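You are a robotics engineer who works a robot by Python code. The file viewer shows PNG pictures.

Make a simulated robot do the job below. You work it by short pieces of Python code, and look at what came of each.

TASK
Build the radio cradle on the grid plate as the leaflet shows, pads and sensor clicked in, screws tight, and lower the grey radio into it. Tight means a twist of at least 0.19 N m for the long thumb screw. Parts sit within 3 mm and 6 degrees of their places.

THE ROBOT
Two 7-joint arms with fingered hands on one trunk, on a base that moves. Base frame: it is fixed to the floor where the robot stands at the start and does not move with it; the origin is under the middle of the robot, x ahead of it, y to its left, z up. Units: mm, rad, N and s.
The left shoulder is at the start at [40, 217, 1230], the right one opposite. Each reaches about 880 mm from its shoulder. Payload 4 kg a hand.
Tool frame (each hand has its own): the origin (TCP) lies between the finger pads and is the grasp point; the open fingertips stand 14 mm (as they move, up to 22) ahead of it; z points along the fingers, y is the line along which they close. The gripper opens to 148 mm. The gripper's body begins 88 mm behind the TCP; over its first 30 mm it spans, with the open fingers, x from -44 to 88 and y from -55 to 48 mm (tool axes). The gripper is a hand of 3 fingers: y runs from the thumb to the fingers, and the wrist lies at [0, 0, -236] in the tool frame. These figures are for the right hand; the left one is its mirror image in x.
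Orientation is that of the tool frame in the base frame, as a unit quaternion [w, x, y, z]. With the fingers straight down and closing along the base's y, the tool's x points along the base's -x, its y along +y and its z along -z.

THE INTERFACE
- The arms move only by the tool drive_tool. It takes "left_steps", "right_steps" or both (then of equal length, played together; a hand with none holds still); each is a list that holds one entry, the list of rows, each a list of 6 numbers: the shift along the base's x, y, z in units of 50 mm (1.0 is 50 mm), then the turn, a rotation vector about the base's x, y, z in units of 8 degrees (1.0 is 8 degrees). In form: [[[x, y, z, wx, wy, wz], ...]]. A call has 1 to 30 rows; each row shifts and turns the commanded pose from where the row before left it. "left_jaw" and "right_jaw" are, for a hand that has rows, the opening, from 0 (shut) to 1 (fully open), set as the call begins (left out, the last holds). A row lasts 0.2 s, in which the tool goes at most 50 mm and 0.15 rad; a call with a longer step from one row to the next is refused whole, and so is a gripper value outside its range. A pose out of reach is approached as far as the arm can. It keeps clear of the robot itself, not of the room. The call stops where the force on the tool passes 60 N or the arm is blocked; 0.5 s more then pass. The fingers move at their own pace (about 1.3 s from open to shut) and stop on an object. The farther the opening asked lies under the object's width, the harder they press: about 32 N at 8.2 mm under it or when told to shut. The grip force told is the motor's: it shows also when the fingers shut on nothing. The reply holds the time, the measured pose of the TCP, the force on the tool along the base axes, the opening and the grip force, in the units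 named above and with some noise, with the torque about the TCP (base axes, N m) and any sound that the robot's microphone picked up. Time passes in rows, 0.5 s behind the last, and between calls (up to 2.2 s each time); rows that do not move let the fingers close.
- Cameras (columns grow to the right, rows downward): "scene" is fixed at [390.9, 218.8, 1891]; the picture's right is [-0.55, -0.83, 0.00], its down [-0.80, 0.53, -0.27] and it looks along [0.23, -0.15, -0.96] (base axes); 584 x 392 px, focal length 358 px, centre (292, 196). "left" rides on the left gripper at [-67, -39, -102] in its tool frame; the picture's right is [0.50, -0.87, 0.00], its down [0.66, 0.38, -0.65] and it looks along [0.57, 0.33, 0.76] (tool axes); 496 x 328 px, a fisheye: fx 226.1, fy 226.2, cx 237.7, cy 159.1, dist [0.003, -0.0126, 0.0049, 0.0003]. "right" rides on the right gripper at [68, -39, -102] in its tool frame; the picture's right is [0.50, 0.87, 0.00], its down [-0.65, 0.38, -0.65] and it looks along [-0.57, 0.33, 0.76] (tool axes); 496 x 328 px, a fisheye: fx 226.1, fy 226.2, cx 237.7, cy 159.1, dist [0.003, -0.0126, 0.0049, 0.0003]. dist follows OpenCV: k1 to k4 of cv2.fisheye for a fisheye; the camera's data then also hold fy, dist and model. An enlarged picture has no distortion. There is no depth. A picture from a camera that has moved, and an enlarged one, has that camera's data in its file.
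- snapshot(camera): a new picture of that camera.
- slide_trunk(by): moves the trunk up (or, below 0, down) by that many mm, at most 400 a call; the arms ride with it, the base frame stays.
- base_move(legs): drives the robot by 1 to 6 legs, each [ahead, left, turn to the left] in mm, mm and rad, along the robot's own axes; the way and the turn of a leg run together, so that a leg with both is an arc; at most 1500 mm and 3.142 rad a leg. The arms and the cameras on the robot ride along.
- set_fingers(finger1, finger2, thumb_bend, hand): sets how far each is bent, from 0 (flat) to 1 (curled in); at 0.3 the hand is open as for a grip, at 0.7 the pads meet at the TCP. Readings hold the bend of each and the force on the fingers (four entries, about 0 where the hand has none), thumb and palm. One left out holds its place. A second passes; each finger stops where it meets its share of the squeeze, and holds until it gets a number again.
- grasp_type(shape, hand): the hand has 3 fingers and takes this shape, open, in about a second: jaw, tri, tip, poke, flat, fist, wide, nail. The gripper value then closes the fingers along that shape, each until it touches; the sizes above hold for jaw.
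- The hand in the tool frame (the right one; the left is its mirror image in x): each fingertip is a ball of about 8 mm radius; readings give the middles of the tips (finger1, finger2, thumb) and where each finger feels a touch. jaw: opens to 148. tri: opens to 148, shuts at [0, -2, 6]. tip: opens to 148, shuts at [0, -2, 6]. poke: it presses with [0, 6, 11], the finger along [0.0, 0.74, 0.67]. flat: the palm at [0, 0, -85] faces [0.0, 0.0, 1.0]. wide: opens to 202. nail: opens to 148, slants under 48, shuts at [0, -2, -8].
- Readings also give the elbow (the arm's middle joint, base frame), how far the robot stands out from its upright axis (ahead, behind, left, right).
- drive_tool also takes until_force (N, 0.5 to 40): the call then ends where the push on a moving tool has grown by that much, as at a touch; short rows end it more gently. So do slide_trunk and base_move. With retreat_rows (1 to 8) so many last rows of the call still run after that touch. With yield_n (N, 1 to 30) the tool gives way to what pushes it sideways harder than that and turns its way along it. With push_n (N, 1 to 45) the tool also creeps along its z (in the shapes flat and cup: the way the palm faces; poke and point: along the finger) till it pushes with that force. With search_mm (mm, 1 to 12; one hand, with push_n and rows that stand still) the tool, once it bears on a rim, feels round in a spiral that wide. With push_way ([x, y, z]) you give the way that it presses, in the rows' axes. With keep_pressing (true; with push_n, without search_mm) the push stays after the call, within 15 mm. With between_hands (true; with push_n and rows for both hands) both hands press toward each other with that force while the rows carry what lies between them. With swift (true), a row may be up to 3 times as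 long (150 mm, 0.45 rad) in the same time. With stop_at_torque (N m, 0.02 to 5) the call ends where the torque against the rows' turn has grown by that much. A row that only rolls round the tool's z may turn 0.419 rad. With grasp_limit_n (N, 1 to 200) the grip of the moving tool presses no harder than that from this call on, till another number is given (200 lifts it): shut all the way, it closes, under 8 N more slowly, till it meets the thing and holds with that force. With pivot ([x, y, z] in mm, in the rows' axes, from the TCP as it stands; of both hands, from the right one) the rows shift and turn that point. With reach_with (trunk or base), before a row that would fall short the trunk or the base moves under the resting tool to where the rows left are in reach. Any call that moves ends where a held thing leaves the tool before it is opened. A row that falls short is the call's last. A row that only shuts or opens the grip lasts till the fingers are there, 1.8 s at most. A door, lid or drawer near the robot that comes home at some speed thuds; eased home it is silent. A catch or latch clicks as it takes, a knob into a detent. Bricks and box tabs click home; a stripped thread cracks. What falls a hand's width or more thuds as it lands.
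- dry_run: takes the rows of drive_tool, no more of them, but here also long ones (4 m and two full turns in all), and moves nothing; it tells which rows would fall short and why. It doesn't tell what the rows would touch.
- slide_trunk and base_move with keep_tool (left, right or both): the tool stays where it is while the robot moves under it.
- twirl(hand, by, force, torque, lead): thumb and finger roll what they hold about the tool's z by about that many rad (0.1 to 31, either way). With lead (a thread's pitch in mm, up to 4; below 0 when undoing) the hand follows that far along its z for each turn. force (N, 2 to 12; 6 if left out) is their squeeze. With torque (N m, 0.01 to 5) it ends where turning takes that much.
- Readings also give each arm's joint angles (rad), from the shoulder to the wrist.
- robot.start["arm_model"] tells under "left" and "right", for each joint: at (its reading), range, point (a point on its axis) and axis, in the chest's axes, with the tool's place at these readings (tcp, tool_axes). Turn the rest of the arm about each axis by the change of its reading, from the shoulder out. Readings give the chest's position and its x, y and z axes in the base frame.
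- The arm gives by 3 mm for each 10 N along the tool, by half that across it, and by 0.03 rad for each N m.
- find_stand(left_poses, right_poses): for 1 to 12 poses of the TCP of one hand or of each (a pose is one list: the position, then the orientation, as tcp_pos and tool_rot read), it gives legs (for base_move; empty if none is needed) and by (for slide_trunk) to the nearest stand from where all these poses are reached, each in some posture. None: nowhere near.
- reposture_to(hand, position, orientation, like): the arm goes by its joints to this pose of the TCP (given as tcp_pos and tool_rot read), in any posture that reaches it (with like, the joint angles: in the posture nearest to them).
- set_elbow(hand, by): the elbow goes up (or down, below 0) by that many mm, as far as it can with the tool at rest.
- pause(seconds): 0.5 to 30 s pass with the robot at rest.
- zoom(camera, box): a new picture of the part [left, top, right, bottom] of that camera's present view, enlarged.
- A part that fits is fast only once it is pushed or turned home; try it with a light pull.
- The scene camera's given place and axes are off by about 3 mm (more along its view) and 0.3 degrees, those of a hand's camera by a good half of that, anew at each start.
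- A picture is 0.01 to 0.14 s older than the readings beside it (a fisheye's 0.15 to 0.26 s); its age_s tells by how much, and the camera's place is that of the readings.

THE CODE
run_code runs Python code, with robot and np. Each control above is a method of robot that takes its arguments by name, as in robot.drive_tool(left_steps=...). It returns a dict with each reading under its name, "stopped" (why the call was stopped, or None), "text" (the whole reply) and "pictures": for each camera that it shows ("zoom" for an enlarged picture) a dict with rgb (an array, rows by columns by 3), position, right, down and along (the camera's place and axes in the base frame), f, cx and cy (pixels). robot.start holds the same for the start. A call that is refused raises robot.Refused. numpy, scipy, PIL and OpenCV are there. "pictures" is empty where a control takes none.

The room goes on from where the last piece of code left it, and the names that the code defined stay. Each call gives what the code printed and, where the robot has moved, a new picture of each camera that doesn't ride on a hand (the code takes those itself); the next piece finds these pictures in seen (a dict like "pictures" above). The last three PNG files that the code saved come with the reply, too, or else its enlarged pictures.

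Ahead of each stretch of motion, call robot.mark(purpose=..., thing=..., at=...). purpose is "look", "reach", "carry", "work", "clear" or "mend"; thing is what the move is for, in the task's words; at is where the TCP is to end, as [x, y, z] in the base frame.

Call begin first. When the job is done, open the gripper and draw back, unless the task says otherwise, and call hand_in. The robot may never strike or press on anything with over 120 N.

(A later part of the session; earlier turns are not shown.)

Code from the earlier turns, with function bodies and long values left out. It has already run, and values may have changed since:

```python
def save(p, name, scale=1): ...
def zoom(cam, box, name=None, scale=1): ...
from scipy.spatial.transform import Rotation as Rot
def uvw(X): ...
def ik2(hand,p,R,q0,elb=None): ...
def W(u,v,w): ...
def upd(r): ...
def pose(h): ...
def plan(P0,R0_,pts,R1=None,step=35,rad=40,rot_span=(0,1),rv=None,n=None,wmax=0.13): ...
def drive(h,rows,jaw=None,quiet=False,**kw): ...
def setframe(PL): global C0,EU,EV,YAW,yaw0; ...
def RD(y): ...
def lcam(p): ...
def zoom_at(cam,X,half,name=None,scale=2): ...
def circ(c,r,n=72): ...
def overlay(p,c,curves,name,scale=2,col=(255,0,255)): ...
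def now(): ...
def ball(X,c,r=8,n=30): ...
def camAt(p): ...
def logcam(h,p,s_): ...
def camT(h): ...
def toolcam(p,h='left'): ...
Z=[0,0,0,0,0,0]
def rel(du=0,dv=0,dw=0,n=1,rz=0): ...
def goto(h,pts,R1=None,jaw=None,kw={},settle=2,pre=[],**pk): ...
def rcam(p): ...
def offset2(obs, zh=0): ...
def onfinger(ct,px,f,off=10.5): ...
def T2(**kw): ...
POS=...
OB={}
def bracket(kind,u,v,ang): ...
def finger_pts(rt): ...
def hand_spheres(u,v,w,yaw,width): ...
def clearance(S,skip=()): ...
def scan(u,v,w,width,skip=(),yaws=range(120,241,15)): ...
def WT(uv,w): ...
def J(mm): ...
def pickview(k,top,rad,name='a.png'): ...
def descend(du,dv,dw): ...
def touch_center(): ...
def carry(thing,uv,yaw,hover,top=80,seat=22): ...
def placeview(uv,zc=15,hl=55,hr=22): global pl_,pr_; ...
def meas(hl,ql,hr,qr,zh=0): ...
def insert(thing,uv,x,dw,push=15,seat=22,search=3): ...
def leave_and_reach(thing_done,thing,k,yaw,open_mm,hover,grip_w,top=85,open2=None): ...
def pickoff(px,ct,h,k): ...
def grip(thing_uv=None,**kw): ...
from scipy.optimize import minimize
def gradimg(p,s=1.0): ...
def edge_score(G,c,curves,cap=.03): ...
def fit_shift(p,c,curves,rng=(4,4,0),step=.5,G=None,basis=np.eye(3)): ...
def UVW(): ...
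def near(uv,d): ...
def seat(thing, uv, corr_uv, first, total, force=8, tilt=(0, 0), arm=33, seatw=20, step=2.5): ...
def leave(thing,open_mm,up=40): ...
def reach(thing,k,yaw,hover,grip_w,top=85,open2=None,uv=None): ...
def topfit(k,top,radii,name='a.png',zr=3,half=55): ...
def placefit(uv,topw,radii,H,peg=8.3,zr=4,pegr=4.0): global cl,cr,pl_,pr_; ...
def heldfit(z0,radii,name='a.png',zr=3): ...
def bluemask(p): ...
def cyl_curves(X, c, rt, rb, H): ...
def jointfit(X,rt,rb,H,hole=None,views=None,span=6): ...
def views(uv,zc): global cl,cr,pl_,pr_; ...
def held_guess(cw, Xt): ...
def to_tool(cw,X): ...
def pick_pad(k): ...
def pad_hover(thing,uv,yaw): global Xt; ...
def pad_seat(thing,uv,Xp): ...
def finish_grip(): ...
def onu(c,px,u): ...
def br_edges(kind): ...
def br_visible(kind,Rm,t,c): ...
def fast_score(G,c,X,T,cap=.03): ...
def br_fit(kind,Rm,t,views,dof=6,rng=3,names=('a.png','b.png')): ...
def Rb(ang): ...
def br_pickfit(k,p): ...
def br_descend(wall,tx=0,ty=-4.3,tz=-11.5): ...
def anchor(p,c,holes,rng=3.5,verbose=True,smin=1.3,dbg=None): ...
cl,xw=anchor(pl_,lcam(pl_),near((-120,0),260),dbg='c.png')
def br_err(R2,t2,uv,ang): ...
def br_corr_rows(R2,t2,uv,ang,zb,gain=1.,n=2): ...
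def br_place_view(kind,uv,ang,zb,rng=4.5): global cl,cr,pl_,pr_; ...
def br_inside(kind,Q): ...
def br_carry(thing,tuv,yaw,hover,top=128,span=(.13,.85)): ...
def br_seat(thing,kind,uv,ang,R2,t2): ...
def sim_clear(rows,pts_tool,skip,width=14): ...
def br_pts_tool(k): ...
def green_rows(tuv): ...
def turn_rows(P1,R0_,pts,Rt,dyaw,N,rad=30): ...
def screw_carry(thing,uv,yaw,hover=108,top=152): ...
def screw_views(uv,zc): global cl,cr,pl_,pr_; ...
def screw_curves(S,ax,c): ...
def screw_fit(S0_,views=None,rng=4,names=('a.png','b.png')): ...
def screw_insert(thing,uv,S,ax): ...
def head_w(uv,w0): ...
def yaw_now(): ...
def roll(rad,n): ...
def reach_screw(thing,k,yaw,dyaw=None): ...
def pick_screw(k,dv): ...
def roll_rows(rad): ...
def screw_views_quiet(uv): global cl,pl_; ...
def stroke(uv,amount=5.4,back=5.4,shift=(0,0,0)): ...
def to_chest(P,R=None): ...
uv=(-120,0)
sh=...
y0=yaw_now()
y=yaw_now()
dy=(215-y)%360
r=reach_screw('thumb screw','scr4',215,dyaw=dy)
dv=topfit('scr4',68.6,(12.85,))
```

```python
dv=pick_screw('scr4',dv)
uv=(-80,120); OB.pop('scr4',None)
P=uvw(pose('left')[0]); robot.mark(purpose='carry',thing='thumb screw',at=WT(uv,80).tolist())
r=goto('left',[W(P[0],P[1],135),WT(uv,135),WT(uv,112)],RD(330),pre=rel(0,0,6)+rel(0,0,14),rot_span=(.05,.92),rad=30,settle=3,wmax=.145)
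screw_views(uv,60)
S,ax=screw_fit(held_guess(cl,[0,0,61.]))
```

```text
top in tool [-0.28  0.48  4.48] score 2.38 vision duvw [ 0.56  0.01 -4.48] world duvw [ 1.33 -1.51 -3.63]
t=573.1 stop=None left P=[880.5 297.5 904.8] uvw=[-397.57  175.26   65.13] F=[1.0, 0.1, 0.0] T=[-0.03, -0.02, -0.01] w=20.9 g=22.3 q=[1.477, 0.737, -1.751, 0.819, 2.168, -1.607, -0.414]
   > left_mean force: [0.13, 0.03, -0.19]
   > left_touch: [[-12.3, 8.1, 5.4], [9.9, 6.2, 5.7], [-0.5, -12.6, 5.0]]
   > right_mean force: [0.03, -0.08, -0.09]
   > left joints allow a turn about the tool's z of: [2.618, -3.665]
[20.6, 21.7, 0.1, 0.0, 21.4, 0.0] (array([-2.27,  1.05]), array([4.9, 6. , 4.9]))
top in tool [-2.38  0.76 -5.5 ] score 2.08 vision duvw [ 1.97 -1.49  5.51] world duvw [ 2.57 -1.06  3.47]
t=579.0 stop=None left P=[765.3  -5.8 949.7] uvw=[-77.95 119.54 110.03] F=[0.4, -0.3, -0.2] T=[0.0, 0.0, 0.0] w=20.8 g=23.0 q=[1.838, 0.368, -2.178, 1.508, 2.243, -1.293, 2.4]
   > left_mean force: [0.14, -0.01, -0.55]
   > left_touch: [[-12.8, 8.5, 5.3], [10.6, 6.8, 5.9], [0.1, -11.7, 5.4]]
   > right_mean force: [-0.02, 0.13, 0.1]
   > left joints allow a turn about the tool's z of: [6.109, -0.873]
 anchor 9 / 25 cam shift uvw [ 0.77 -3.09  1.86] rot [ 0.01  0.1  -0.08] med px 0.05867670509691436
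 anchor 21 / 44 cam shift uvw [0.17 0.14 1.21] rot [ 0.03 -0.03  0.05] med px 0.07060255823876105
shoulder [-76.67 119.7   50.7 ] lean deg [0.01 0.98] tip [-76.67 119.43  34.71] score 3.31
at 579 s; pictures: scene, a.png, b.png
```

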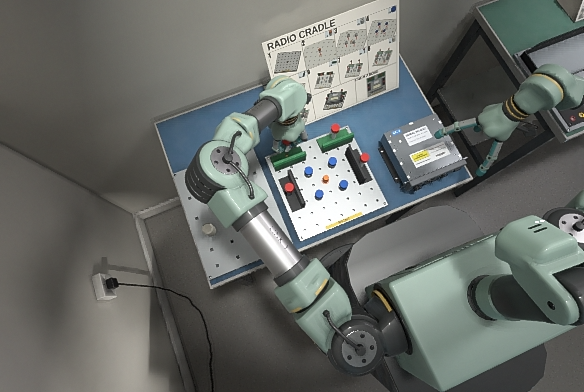

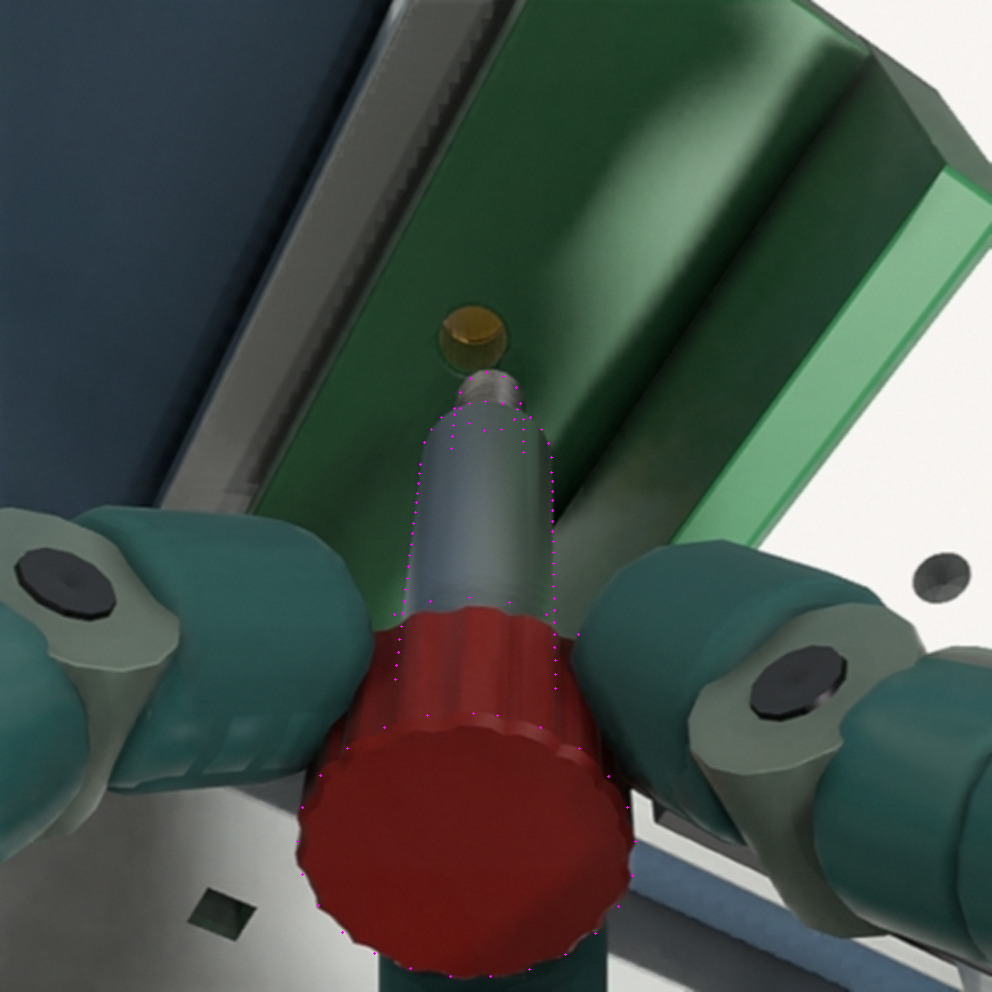

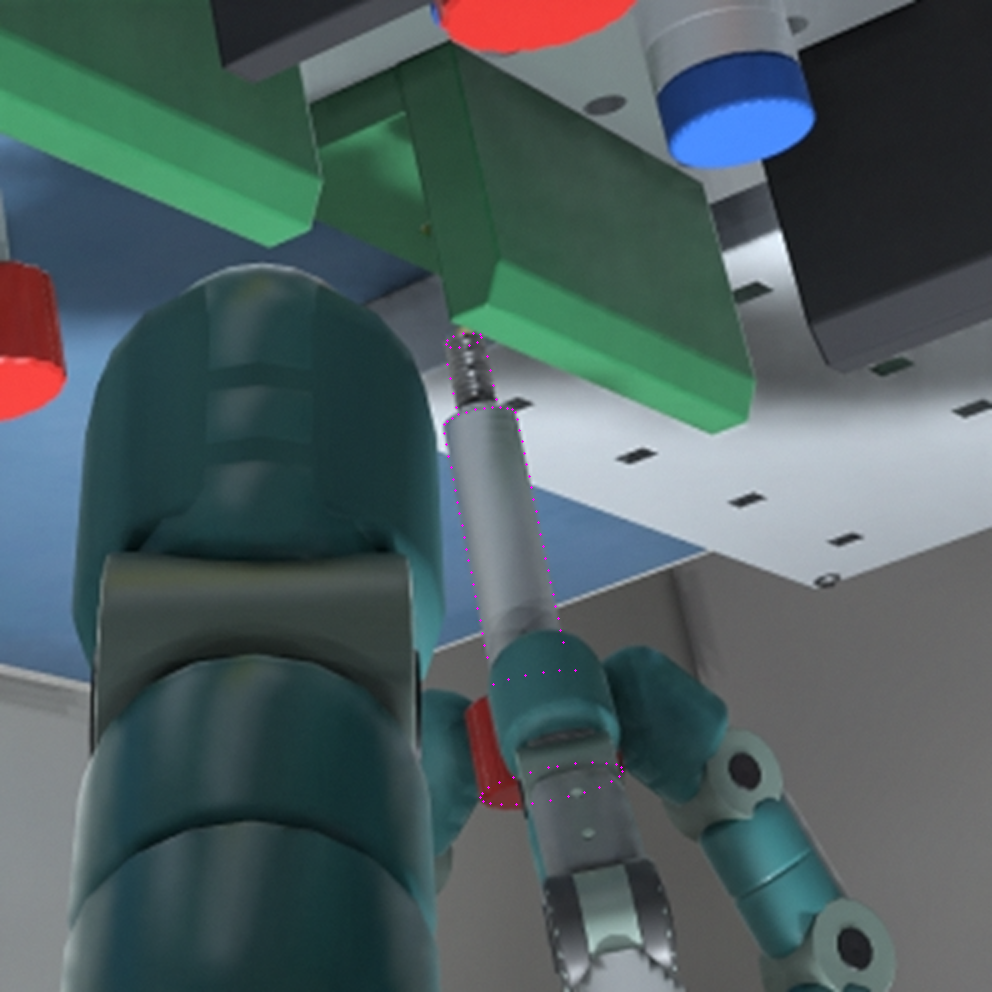

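```python
S,ax=screw_insert('thumb screw',uv,S,ax)
w=head_w(uv,82)
```

```text
anchor 6 / 23 cam shift uvw [ 0.72 -0.58  0.16] rot [ 0.03 -0.02  0.02] med px 0.08460506664781065
 anchor 21 / 44 cam shift uvw [0.24 0.2  0.94] rot [ 0.01 -0.01  0.07] med px 0.0641392619861989
tip now [-81.06 120.18  13.84] tool axis [-81.65 118.67  90.28]
t=582.7 stop=stopped in row 10 (left hand): the force on the tool changed by as much as was asked; the commanded pose now lies on the row's line, as far along as the tool got left P=[765.2  -4.2 915.4] uvw=[-79.5  119.14  75.73] F=[-3.2, -1.3, 0.1] T=[0.01, -0.02, -0.02] w=21.0 g=25.8 q=[1.772, 0.365, -2.189, 1.489, 2.176, -1.243, 2.391]
   > left_touch: [[-11.7, 7.5, 4.7], [10.2, 6.5, 6.2], [0.1, -11.0, 5.7]]
   > left joints allow a turn about the tool's z of: [5.76, -0.873]
   > stopped in row 10 (left hand): the force on the tool changed by as much as was asked; the commanded pose now lies on the row's line, as far along as the tool got
 anchor 5 / 22 cam shift uvw [-0.24 -1.46 -0.16] rot [-0.01  0.01  0.01] med px 0.10262833177469588
 anchor 18 / 44 cam shift uvw [ 0.37 -0.26  1.08] rot [ 0.01 -0.02  0.04] med px 0.0737698584386024
tip now [-79.84 119.44  -0.74] tool axis [-80.65 117.98  75.7 ]
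shoulder [-79.52 120.16  15.81] lean deg [0.11 0.33] tip [-79.55 120.07  -0.19] score 3.34
head top w 81.92 dv 0.98 score 0.86
at 583 s; pictures: scene, a.png, b.png
```

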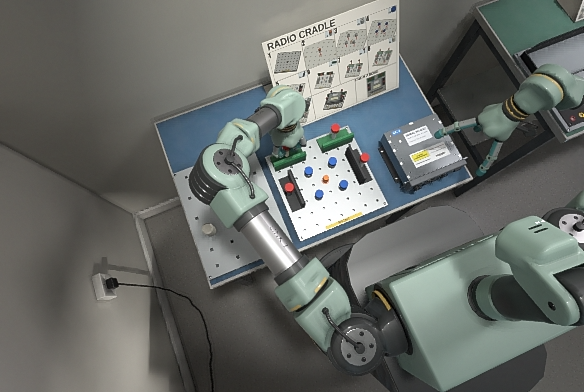

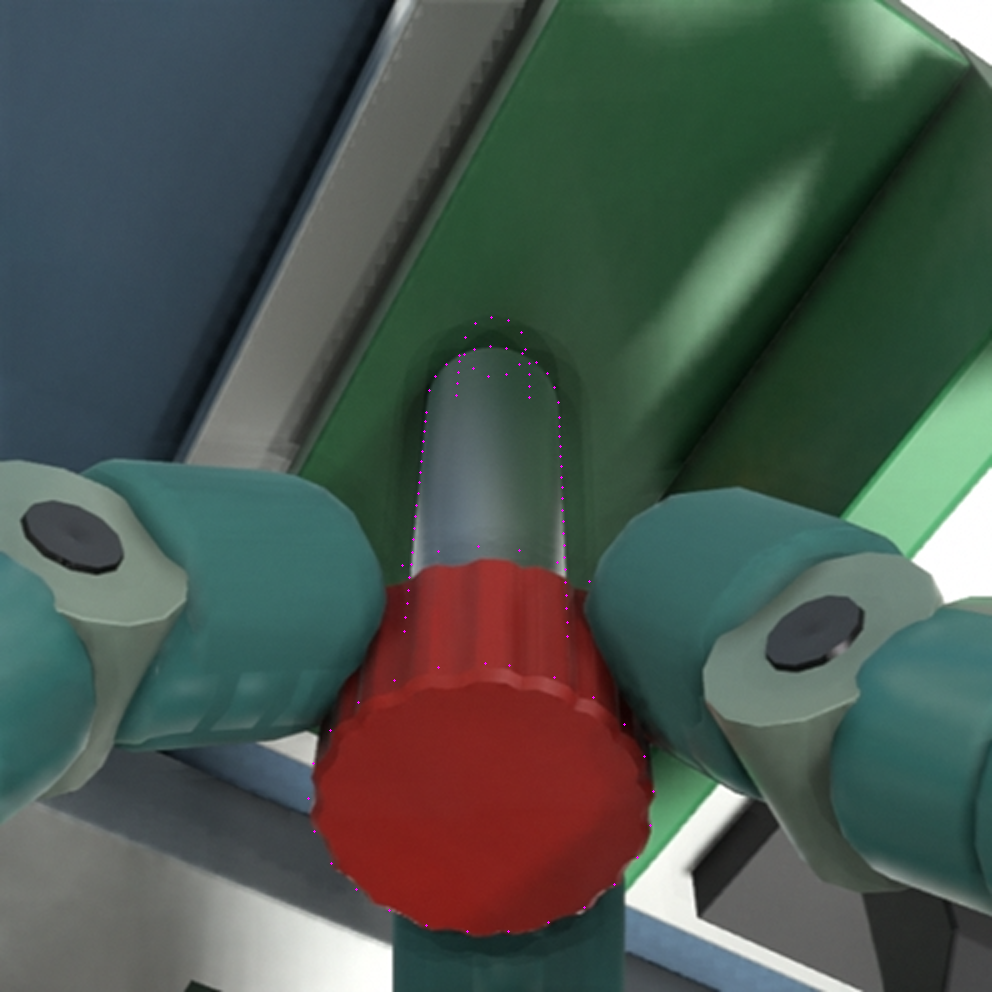

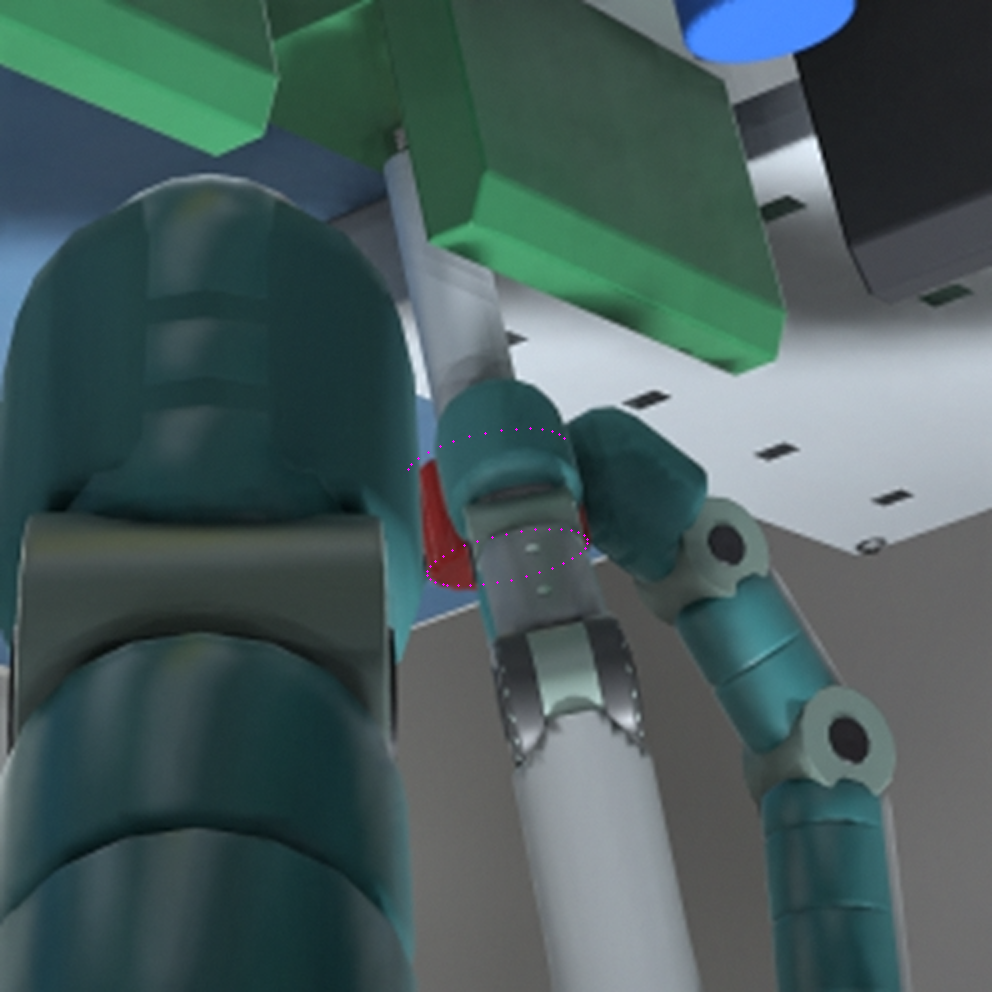

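```python
r=drive('left',rel(0.3,0.5,0.7)+[Z],jaw=0,grasp_limit_n=8,quiet=True); y0=yaw_now(); print(UVW()@np.array(r['left_force']),r['left_gripper_force'])
r=drive('left',roll_rows(5.3),stop_at_torque=0.13); F=UVW()@np.array(r['left_force']); print('turned',(y0-yaw_now())%360,F)
w=head_w(uv,81)
```

```text
[ 1.38 -1.87  1.  ] 9.7
t=587.1 stop=None left P=[766.3  -3.6 914.8] uvw=[-80.3  120.11  75.13] F=[-2.2, -3.5, -1.0] T=[0.03, -0.02, 0.06] w=21.1 g=8.0 q=[1.281, 0.45, -1.346, 1.477, 1.976, -2.014, -2.595]
   > left_touch: [[-12.3, 7.7, 5.9], [9.8, 5.8, 6.0], [-0.8, -11.7, 6.2]]
   > left joints allow a turn about the tool's z of: [0.524, -6.109]
turned 303.887762019314 [ 3.85 -1.5  -1.  ]
head top w 81.63 dv 0.55 score 1.85
at 587 s; pictures: scene, b.png
```

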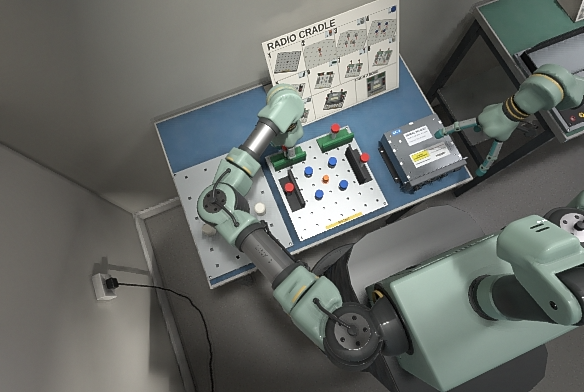

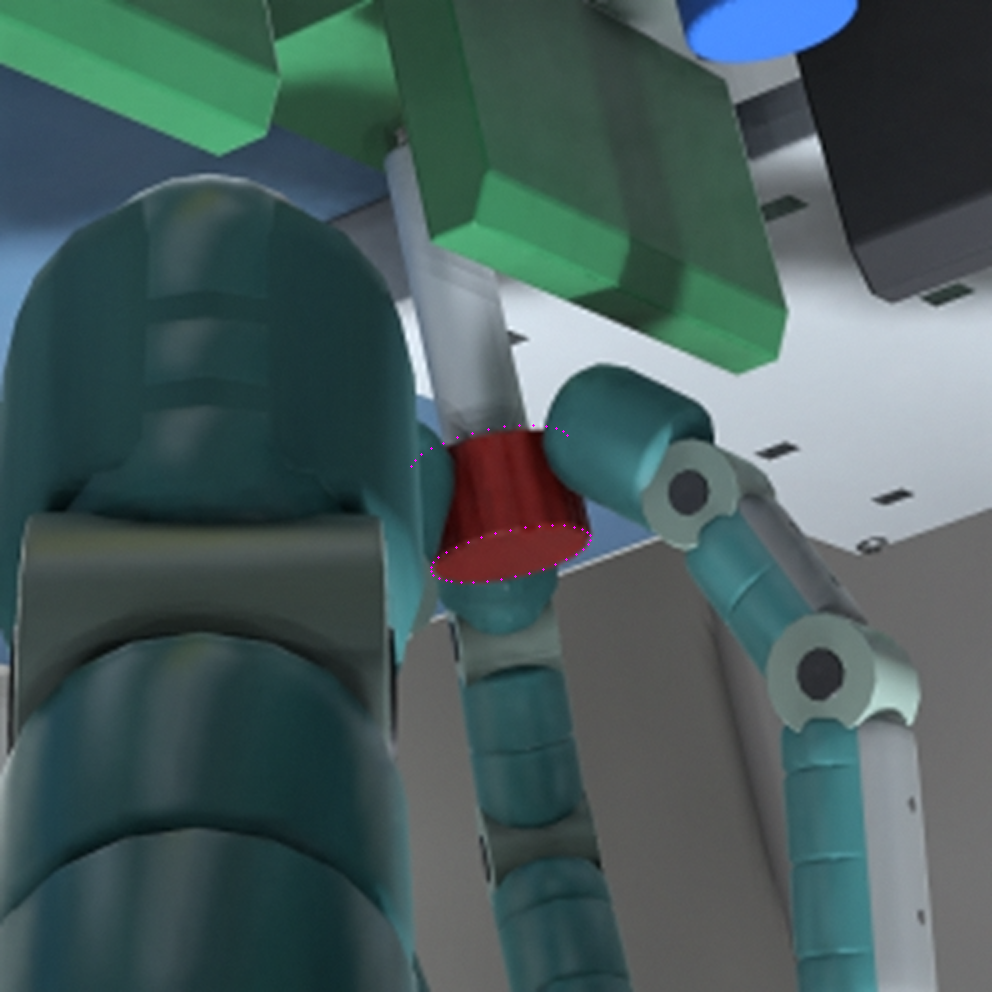

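```python
sh=(0.6,-0.4,0.8)
for i in range(4):
    r=stroke(uv,shift=sh,back=5.4,amount=5.45)
    if r['stopped']: break
    F=UVW()@np.array(r['left_force']); sh=(F[0]*.15,F[1]*.15,0) if np.hypot(F[0],F[1])>2.5 else (0,0,0)
w=head_w(uv,78)
```

```text
tcp [-79.33 120.4   77.63] F0 uvw [-0.05  0.8   0.2 ] grip 6.6 6.9 6.7 turned 312 F uvw [-0.4  -0.59 -0.9 ] T [0.01, 0.01, 0.05] q7 -2.623 None []
tcp [-80.06 119.95  77.63] F0 uvw [-0.14  0.18 -0.8 ] grip 7.1 7.1 6.7 turned 312 F uvw [-0.11 -1.55 -0.1 ] T [-0.02, 0.01, 0.02] q7 -2.662 None []
tcp [-81.4  121.63  76.53] F0 uvw [1.3  0.15 0.2 ] grip 5.2 4.8 5.0 turned 312 F uvw [-1.13  1.11 -1.5 ] T [0.0, -0.02, 0.03] q7 -2.695 None []
tcp [-79.85 119.89  78.43] F0 uvw [ 1.68 -1.31  0.7 ] grip 3.1 3.2 5.2 turned 302 F uvw [ 3.39 -0.67 -1.5 ] T [0.0, 0.0, 0.13] q7 -2.588 stopped in row 15 (left hand): the torque grew by the amount asked; the commanded pose is now the measured one []
head top w 77.81 dv 1.41 score 1.84
at 627 s; pictures: scene, b.png
```

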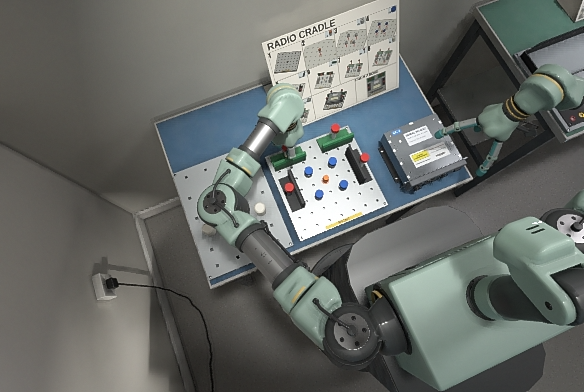

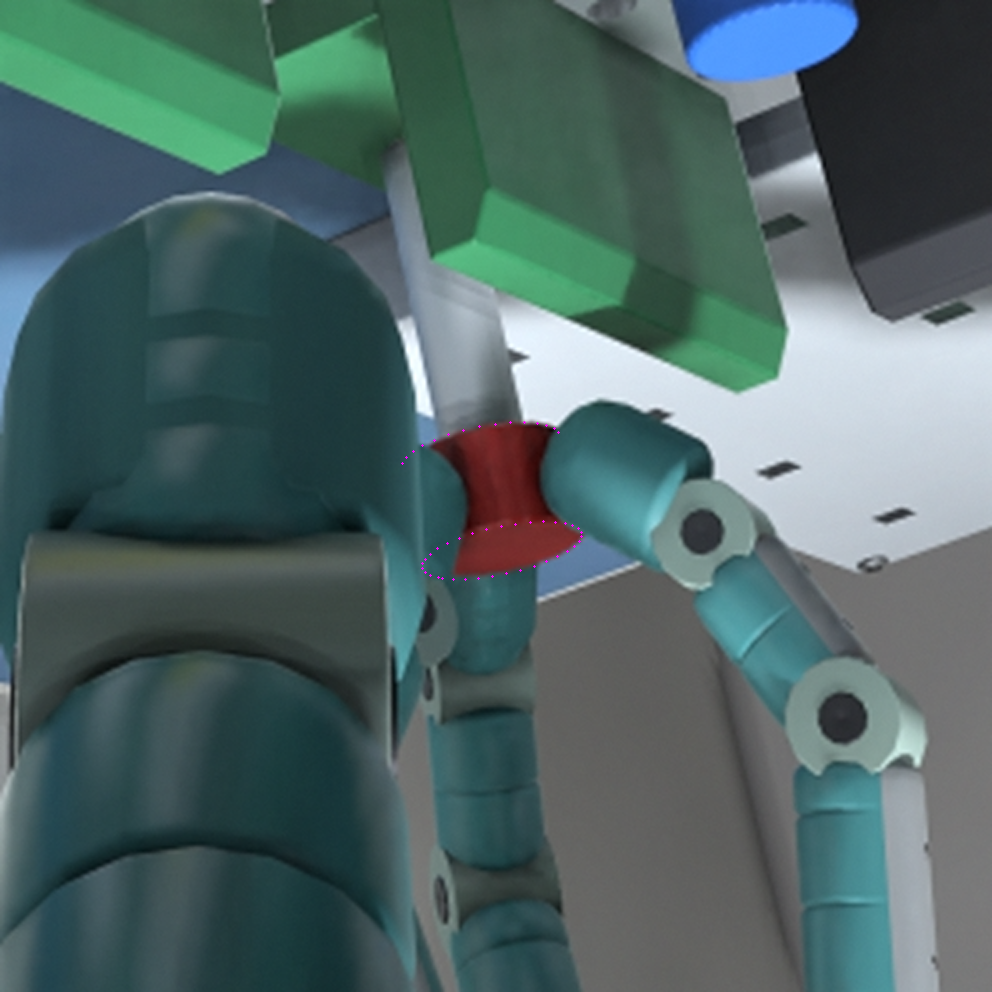

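```python
r=drive('left',[Z]*2,jaw=0,grasp_limit_n=200,quiet=True); print(r['left_torque']); y0=yaw_now()
r=drive('left',roll(0.19,9)+[Z],stop_at_torque=0.22); print('turned',y0-yaw_now())
```

```text
[-0.03, 0.04, 0.09]
t=630.6 stop=None left P=[765.9  -4.7 917.6] uvw=[-79.14 119.92  77.93] F=[1.9, -6.1, -0.2] T=[-0.04, 0.0, 0.29] w=20.8 g=31.8 q=[1.276, 0.447, -1.304, 1.487, 1.995, -2.07, -2.758]
   > left_touch: [[-12.5, 7.2, 5.3], [11.9, 5.9, 4.7], [0.4, -10.3, 5.4]]
   > left joints allow a turn about the tool's z of: [0.524, -6.283]
turned 10.347286812247567
at 631 s; pictures: scene
```

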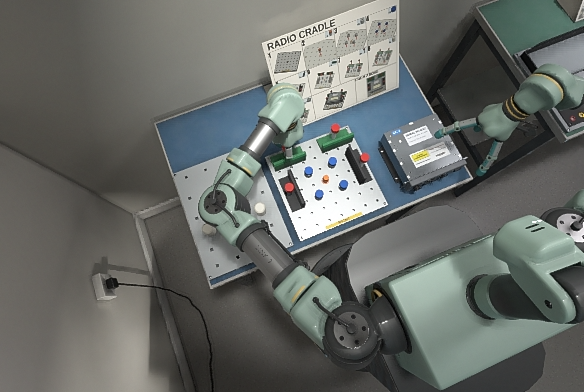

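```python
OB['scr4']=[('c',-80,120,13,78)]
p=zoom('scene',[318,75,362,119]); save(p,'a.png',2)
p=zoom('scene',[356,62,400,106]); save(p,'b.png',2)
print(POS['post1'],POS['post2'],OB['post1'],yaw_now())
```

```text
(-219.6, -14.9) (-379.9, -15.0) [('c', -219.6, -14.9, 16.5, 46)] 15.266453737724746
at 631 s; pictures: a.png, b.png
```

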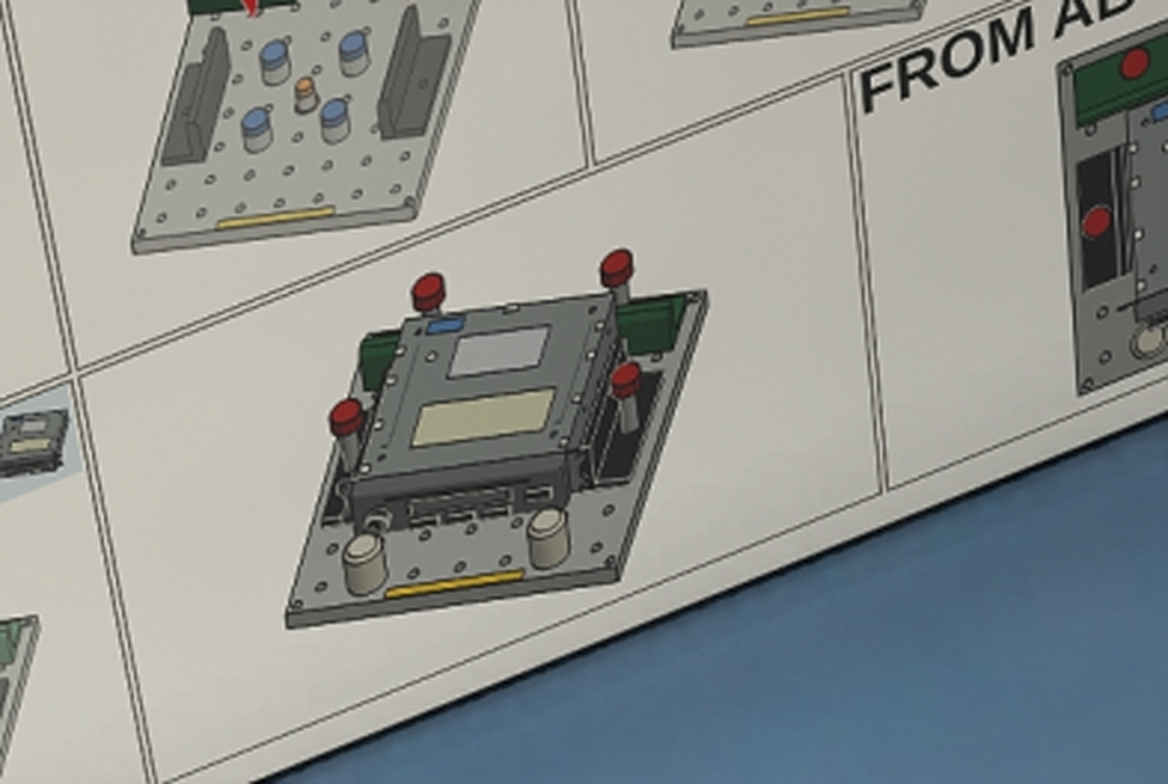

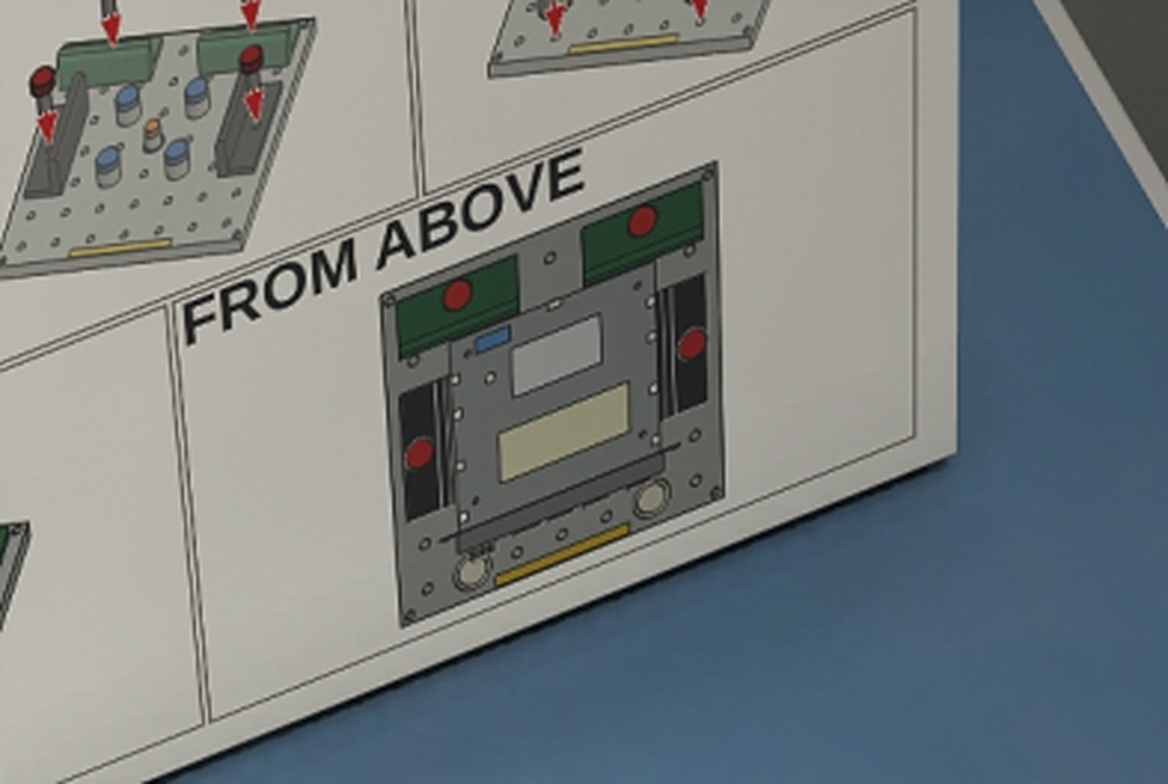

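```python
print(scan(-219.6,-14.9,38,46,['post1'])); print(scan(80,-120,36,46,[])); print(scan(-80,-120,36,46,[]))
def reach_post(k,yaw,dy,up=(12,14),top=112,hover=68):
    P0,R0_=pose('left'); P=uvw(P0)
    robot.mark(purpose='reach',thing='cream post',at=WT(POS[k],38).tolist())
    rv=np.array([0,0,np.radians(dy)]); res=Rot.from_matrix(RD(yaw)@(Rot.from_rotvec(rv).as_matrix()@R0_).T).as_rotvec(); rv=rv+res*[0,0,1]
    rows=sum((rel(0,0,x) for x in up),[])+plan(P0+[0,0,sum(up)],R0_,[W(P[0],P[1],top),WT(POS[k],top),WT(POS[k],hover)],rv=rv,rad=25,wmax=.145)
    rows[-1][3]+=res[0]/np.radians(8); rows[-1][4]+=res[1]/np.radians(8)
    rows=[list(map(float,x)) for x in rows]+[Z]*3; c=sim_clear(rows,None,[k],46); print(len(rows),'rows, turn',round(dy),c); assert c[0]>3
    return drive('left',rows)
leave('thumb screw',46)
r=reach_post('post1',170,(170-yaw_now())%360)
dv=topfit('post1',46,(12.5,),zr=4); print(dv)
```

```text
120:19 135:19 150:26 165:39 180:54 195:52 210:41 225:28 240:19
120:22 135:26 150:33 165:20 180:8 195:3 210:5 225:16 240:22
120:8 135:20 150:33 165:26 180:22 195:16 210:5 225:3 240:8
26 rows, turn 155 (np.float64(9.9), 'scr4', 0)
t=638.4 stop=None left P=[659.3 159.7 908.6] uvw=[-220.4   -15.86   68.93] F=[-0.6, -0.4, 0.0] T=[0.02, 0.01, 0.03] w=45.7 g=0.1 q=[1.485, 0.983, -1.744, 2.08, 1.911, -1.662, -0.129]
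   > left_mean force: [0.24, 0.01, -0.14]
   > right_mean force: [0.01, -0.12, -0.17]
   > left joints allow a turn about the tool's z of: [2.967, -3.142]
top in tool [ 0.25  0.46 20.04] score 1.58 vision duvw [  0.38  -0.04 -20.04] world duvw [  0.1    0.86 -22.93]
[  0.38  -0.04 -20.04]
at 638 s; pictures: scene, a.png
```

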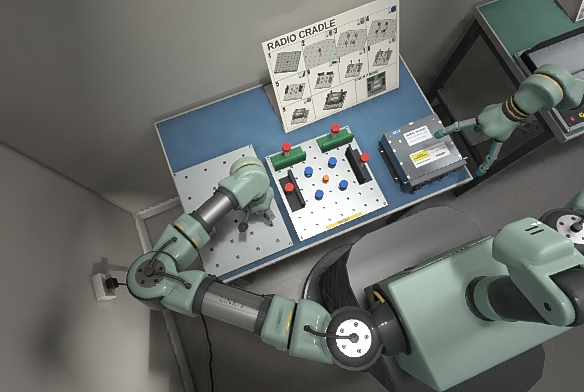

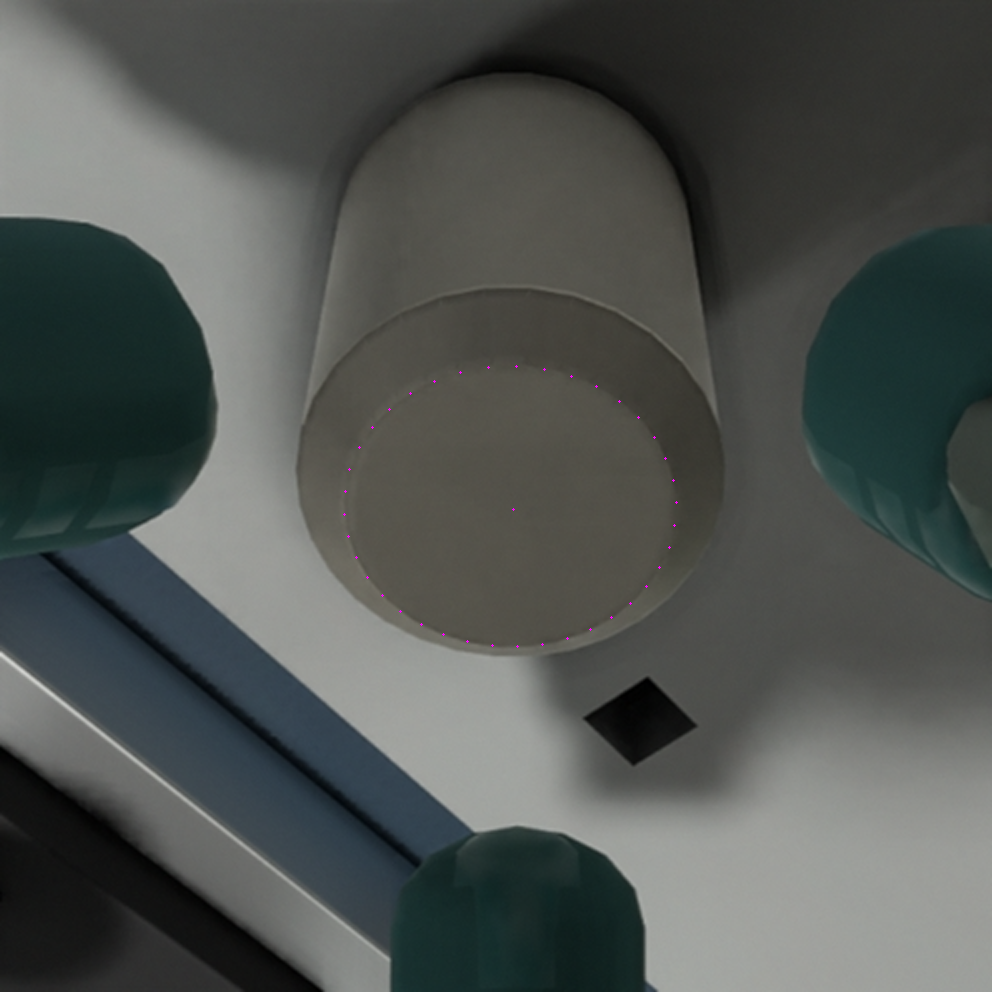

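```python
p=zoom_at('left',W(*POS['post1'],40),55); ct=toolcam(p); P,R=pose('left'); G=gradimg(p,1.2)
cpos=ct['position']
def post_curves_tool(x,y,zt,zc,zb,rt,rb):
    a0=np.arctan2(cpos[1]-y,cpos[0]-x); d=np.hypot(cpos[1]-y,cpos[0]-x); h=np.arccos(rb/d)
    a=np.linspace(a0-h,a0+h,40); base=np.c_[x+rb*np.cos(a),y+rb*np.sin(a),np.full(40,zb)]
    s=[np.linspace([x+rb*np.cos(t),y+rb*np.sin(t),zc+1],[x+rb*np.cos(t),y+rb*np.sin(t),zb-1],30) for t in(a0-h,a0+h)]
    return [base,*s,circ(np.array([x,y,zc]),rb,80),circ(np.array([x,y,zt]),rt,60)]
zb=uvw(P)[2]-2
def sc(v):
    E=post_curves_tool(v[0],v[1],v[2],v[3],zb,v[4],v[5]); return fast_score(G,ct,np.vstack(E),np.vstack([np.gradient(e,axis=0) for e in E])*.1)
best=[]
for t in (-2,0,2,4):
  for rb in (16,16.5,17):
    for ch in(4,5,6):
        x0=np.array([.25+t*.55,.46+t*.32,20+t,20+t+ch,12.5*(1+t/122),rb])
        s=minimize(lambda v:-sc(v),x0,method='Nelder-Mead',options=dict(xatol=.02,fatol=1e-4,maxfev=700,initial_simplex=np.vstack([x0,x0+.5*np.eye(6)]))); best.append((s.fun,tuple(s.x)))
best.sort(); print([(round(b[0],2),np.round(b[1],2)) for b in best[:4]])
v=best[0][1]; overlay(p,ct,[e[::2] for e in post_curves_tool(v[0],v[1],v[2],v[3],zb,v[4],v[5])],'a.png')
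```

```text
[(np.float64(-2.15), array([ 1.54,  1.07, 22.16, 26.18, 12.76, 16.78])), (np.float64(-2.15), array([ 1.59,  1.1 , 22.2 , 26.27, 12.76, 16.79])), (np.float64(-2.15), array([ 1.61,  1.12, 22.27, 26.31, 12.77, 16.8 ])), (np.float64(-2.15), array([ 1.52,  1.05, 22.09, 26.17, 12.74, 16.76]))]
at 638 s; pictures: a.png
```

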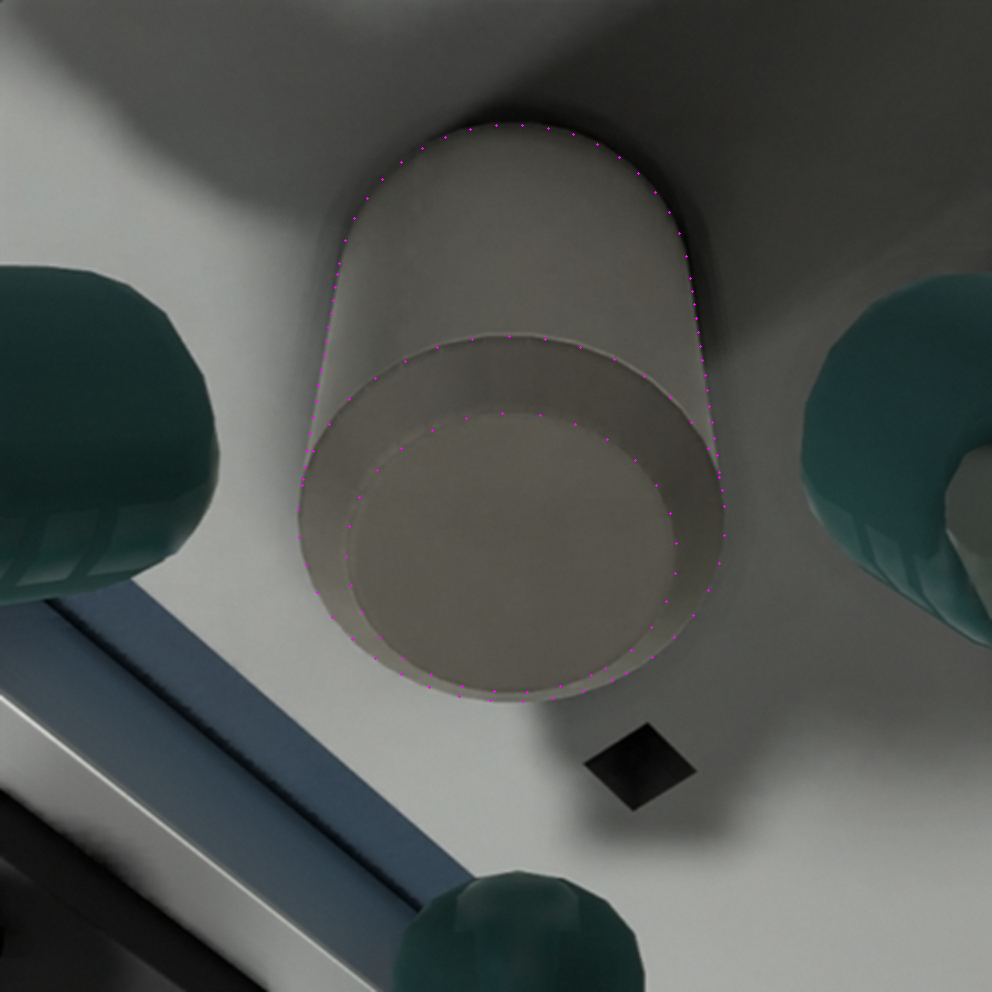

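```python
R=pose('left')[1]; e=UVW()@(R@np.array([1.85,0.2,0]))
r=drive('left',descend(e[0]*.85,e[1]*.85,-33)+[Z],quiet=True); print(uvw(pose('left')[0]),r['left_force'])
r=grip(grasp_limit_n=200)
assert 26<r['left_width']<37
uv=(80,-120); OB.pop('post1')
P=uvw(pose('left')[0]); robot.mark(purpose='carry',thing='cream post',at=WT(uv,33).tolist())
r=goto('left',[W(P[0],P[1],105),WT((-110,-85),105),WT(uv,100),WT(uv,58)],RD(152),pre=rel(0,0,6)+rel(0,0,10),rot_span=(.1,.85),rad=45,settle=3)
cw=views(uv,35); save(pl_,'a.png',2); save(pr_,'b.png',2)
```

```text
[-219.76  -12.28   36.63] [-0.1, -0.7, 0.8]
grip [-219.98  -12.22   36.43] 26.8 [21.4, 21.3, 0.0, 0.0, 21.4, 0.0] [-0.05, 0.05, 0.19] (array([-0.78,  1.18]), array([5.6, 6.1, 5.3]))
t=645.6 stop=None left P=[ 497.8 -115.5  896.9] uvw=[  80.39 -122.36   57.23] F=[-0.5, 0.3, -0.7] T=[-0.01, 0.02, -0.01] w=26.8 g=22.5 q=[1.489, 0.117, -1.822, 2.149, 1.859, -1.672, 0.504]
   > left_mean force: [-0.18, -0.16, -0.42]
   > left_touch: [[-14.5, 9.7, 6.4], [13.8, 9.4, 5.8], [-0.3, -14.6, 4.1]]
   > right_mean force: [0.15, 0.05, -0.2]
   > left joints allow a turn about the tool's z of: [4.014, -2.618]
at 646 s; pictures: scene, a.png, b.png
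```

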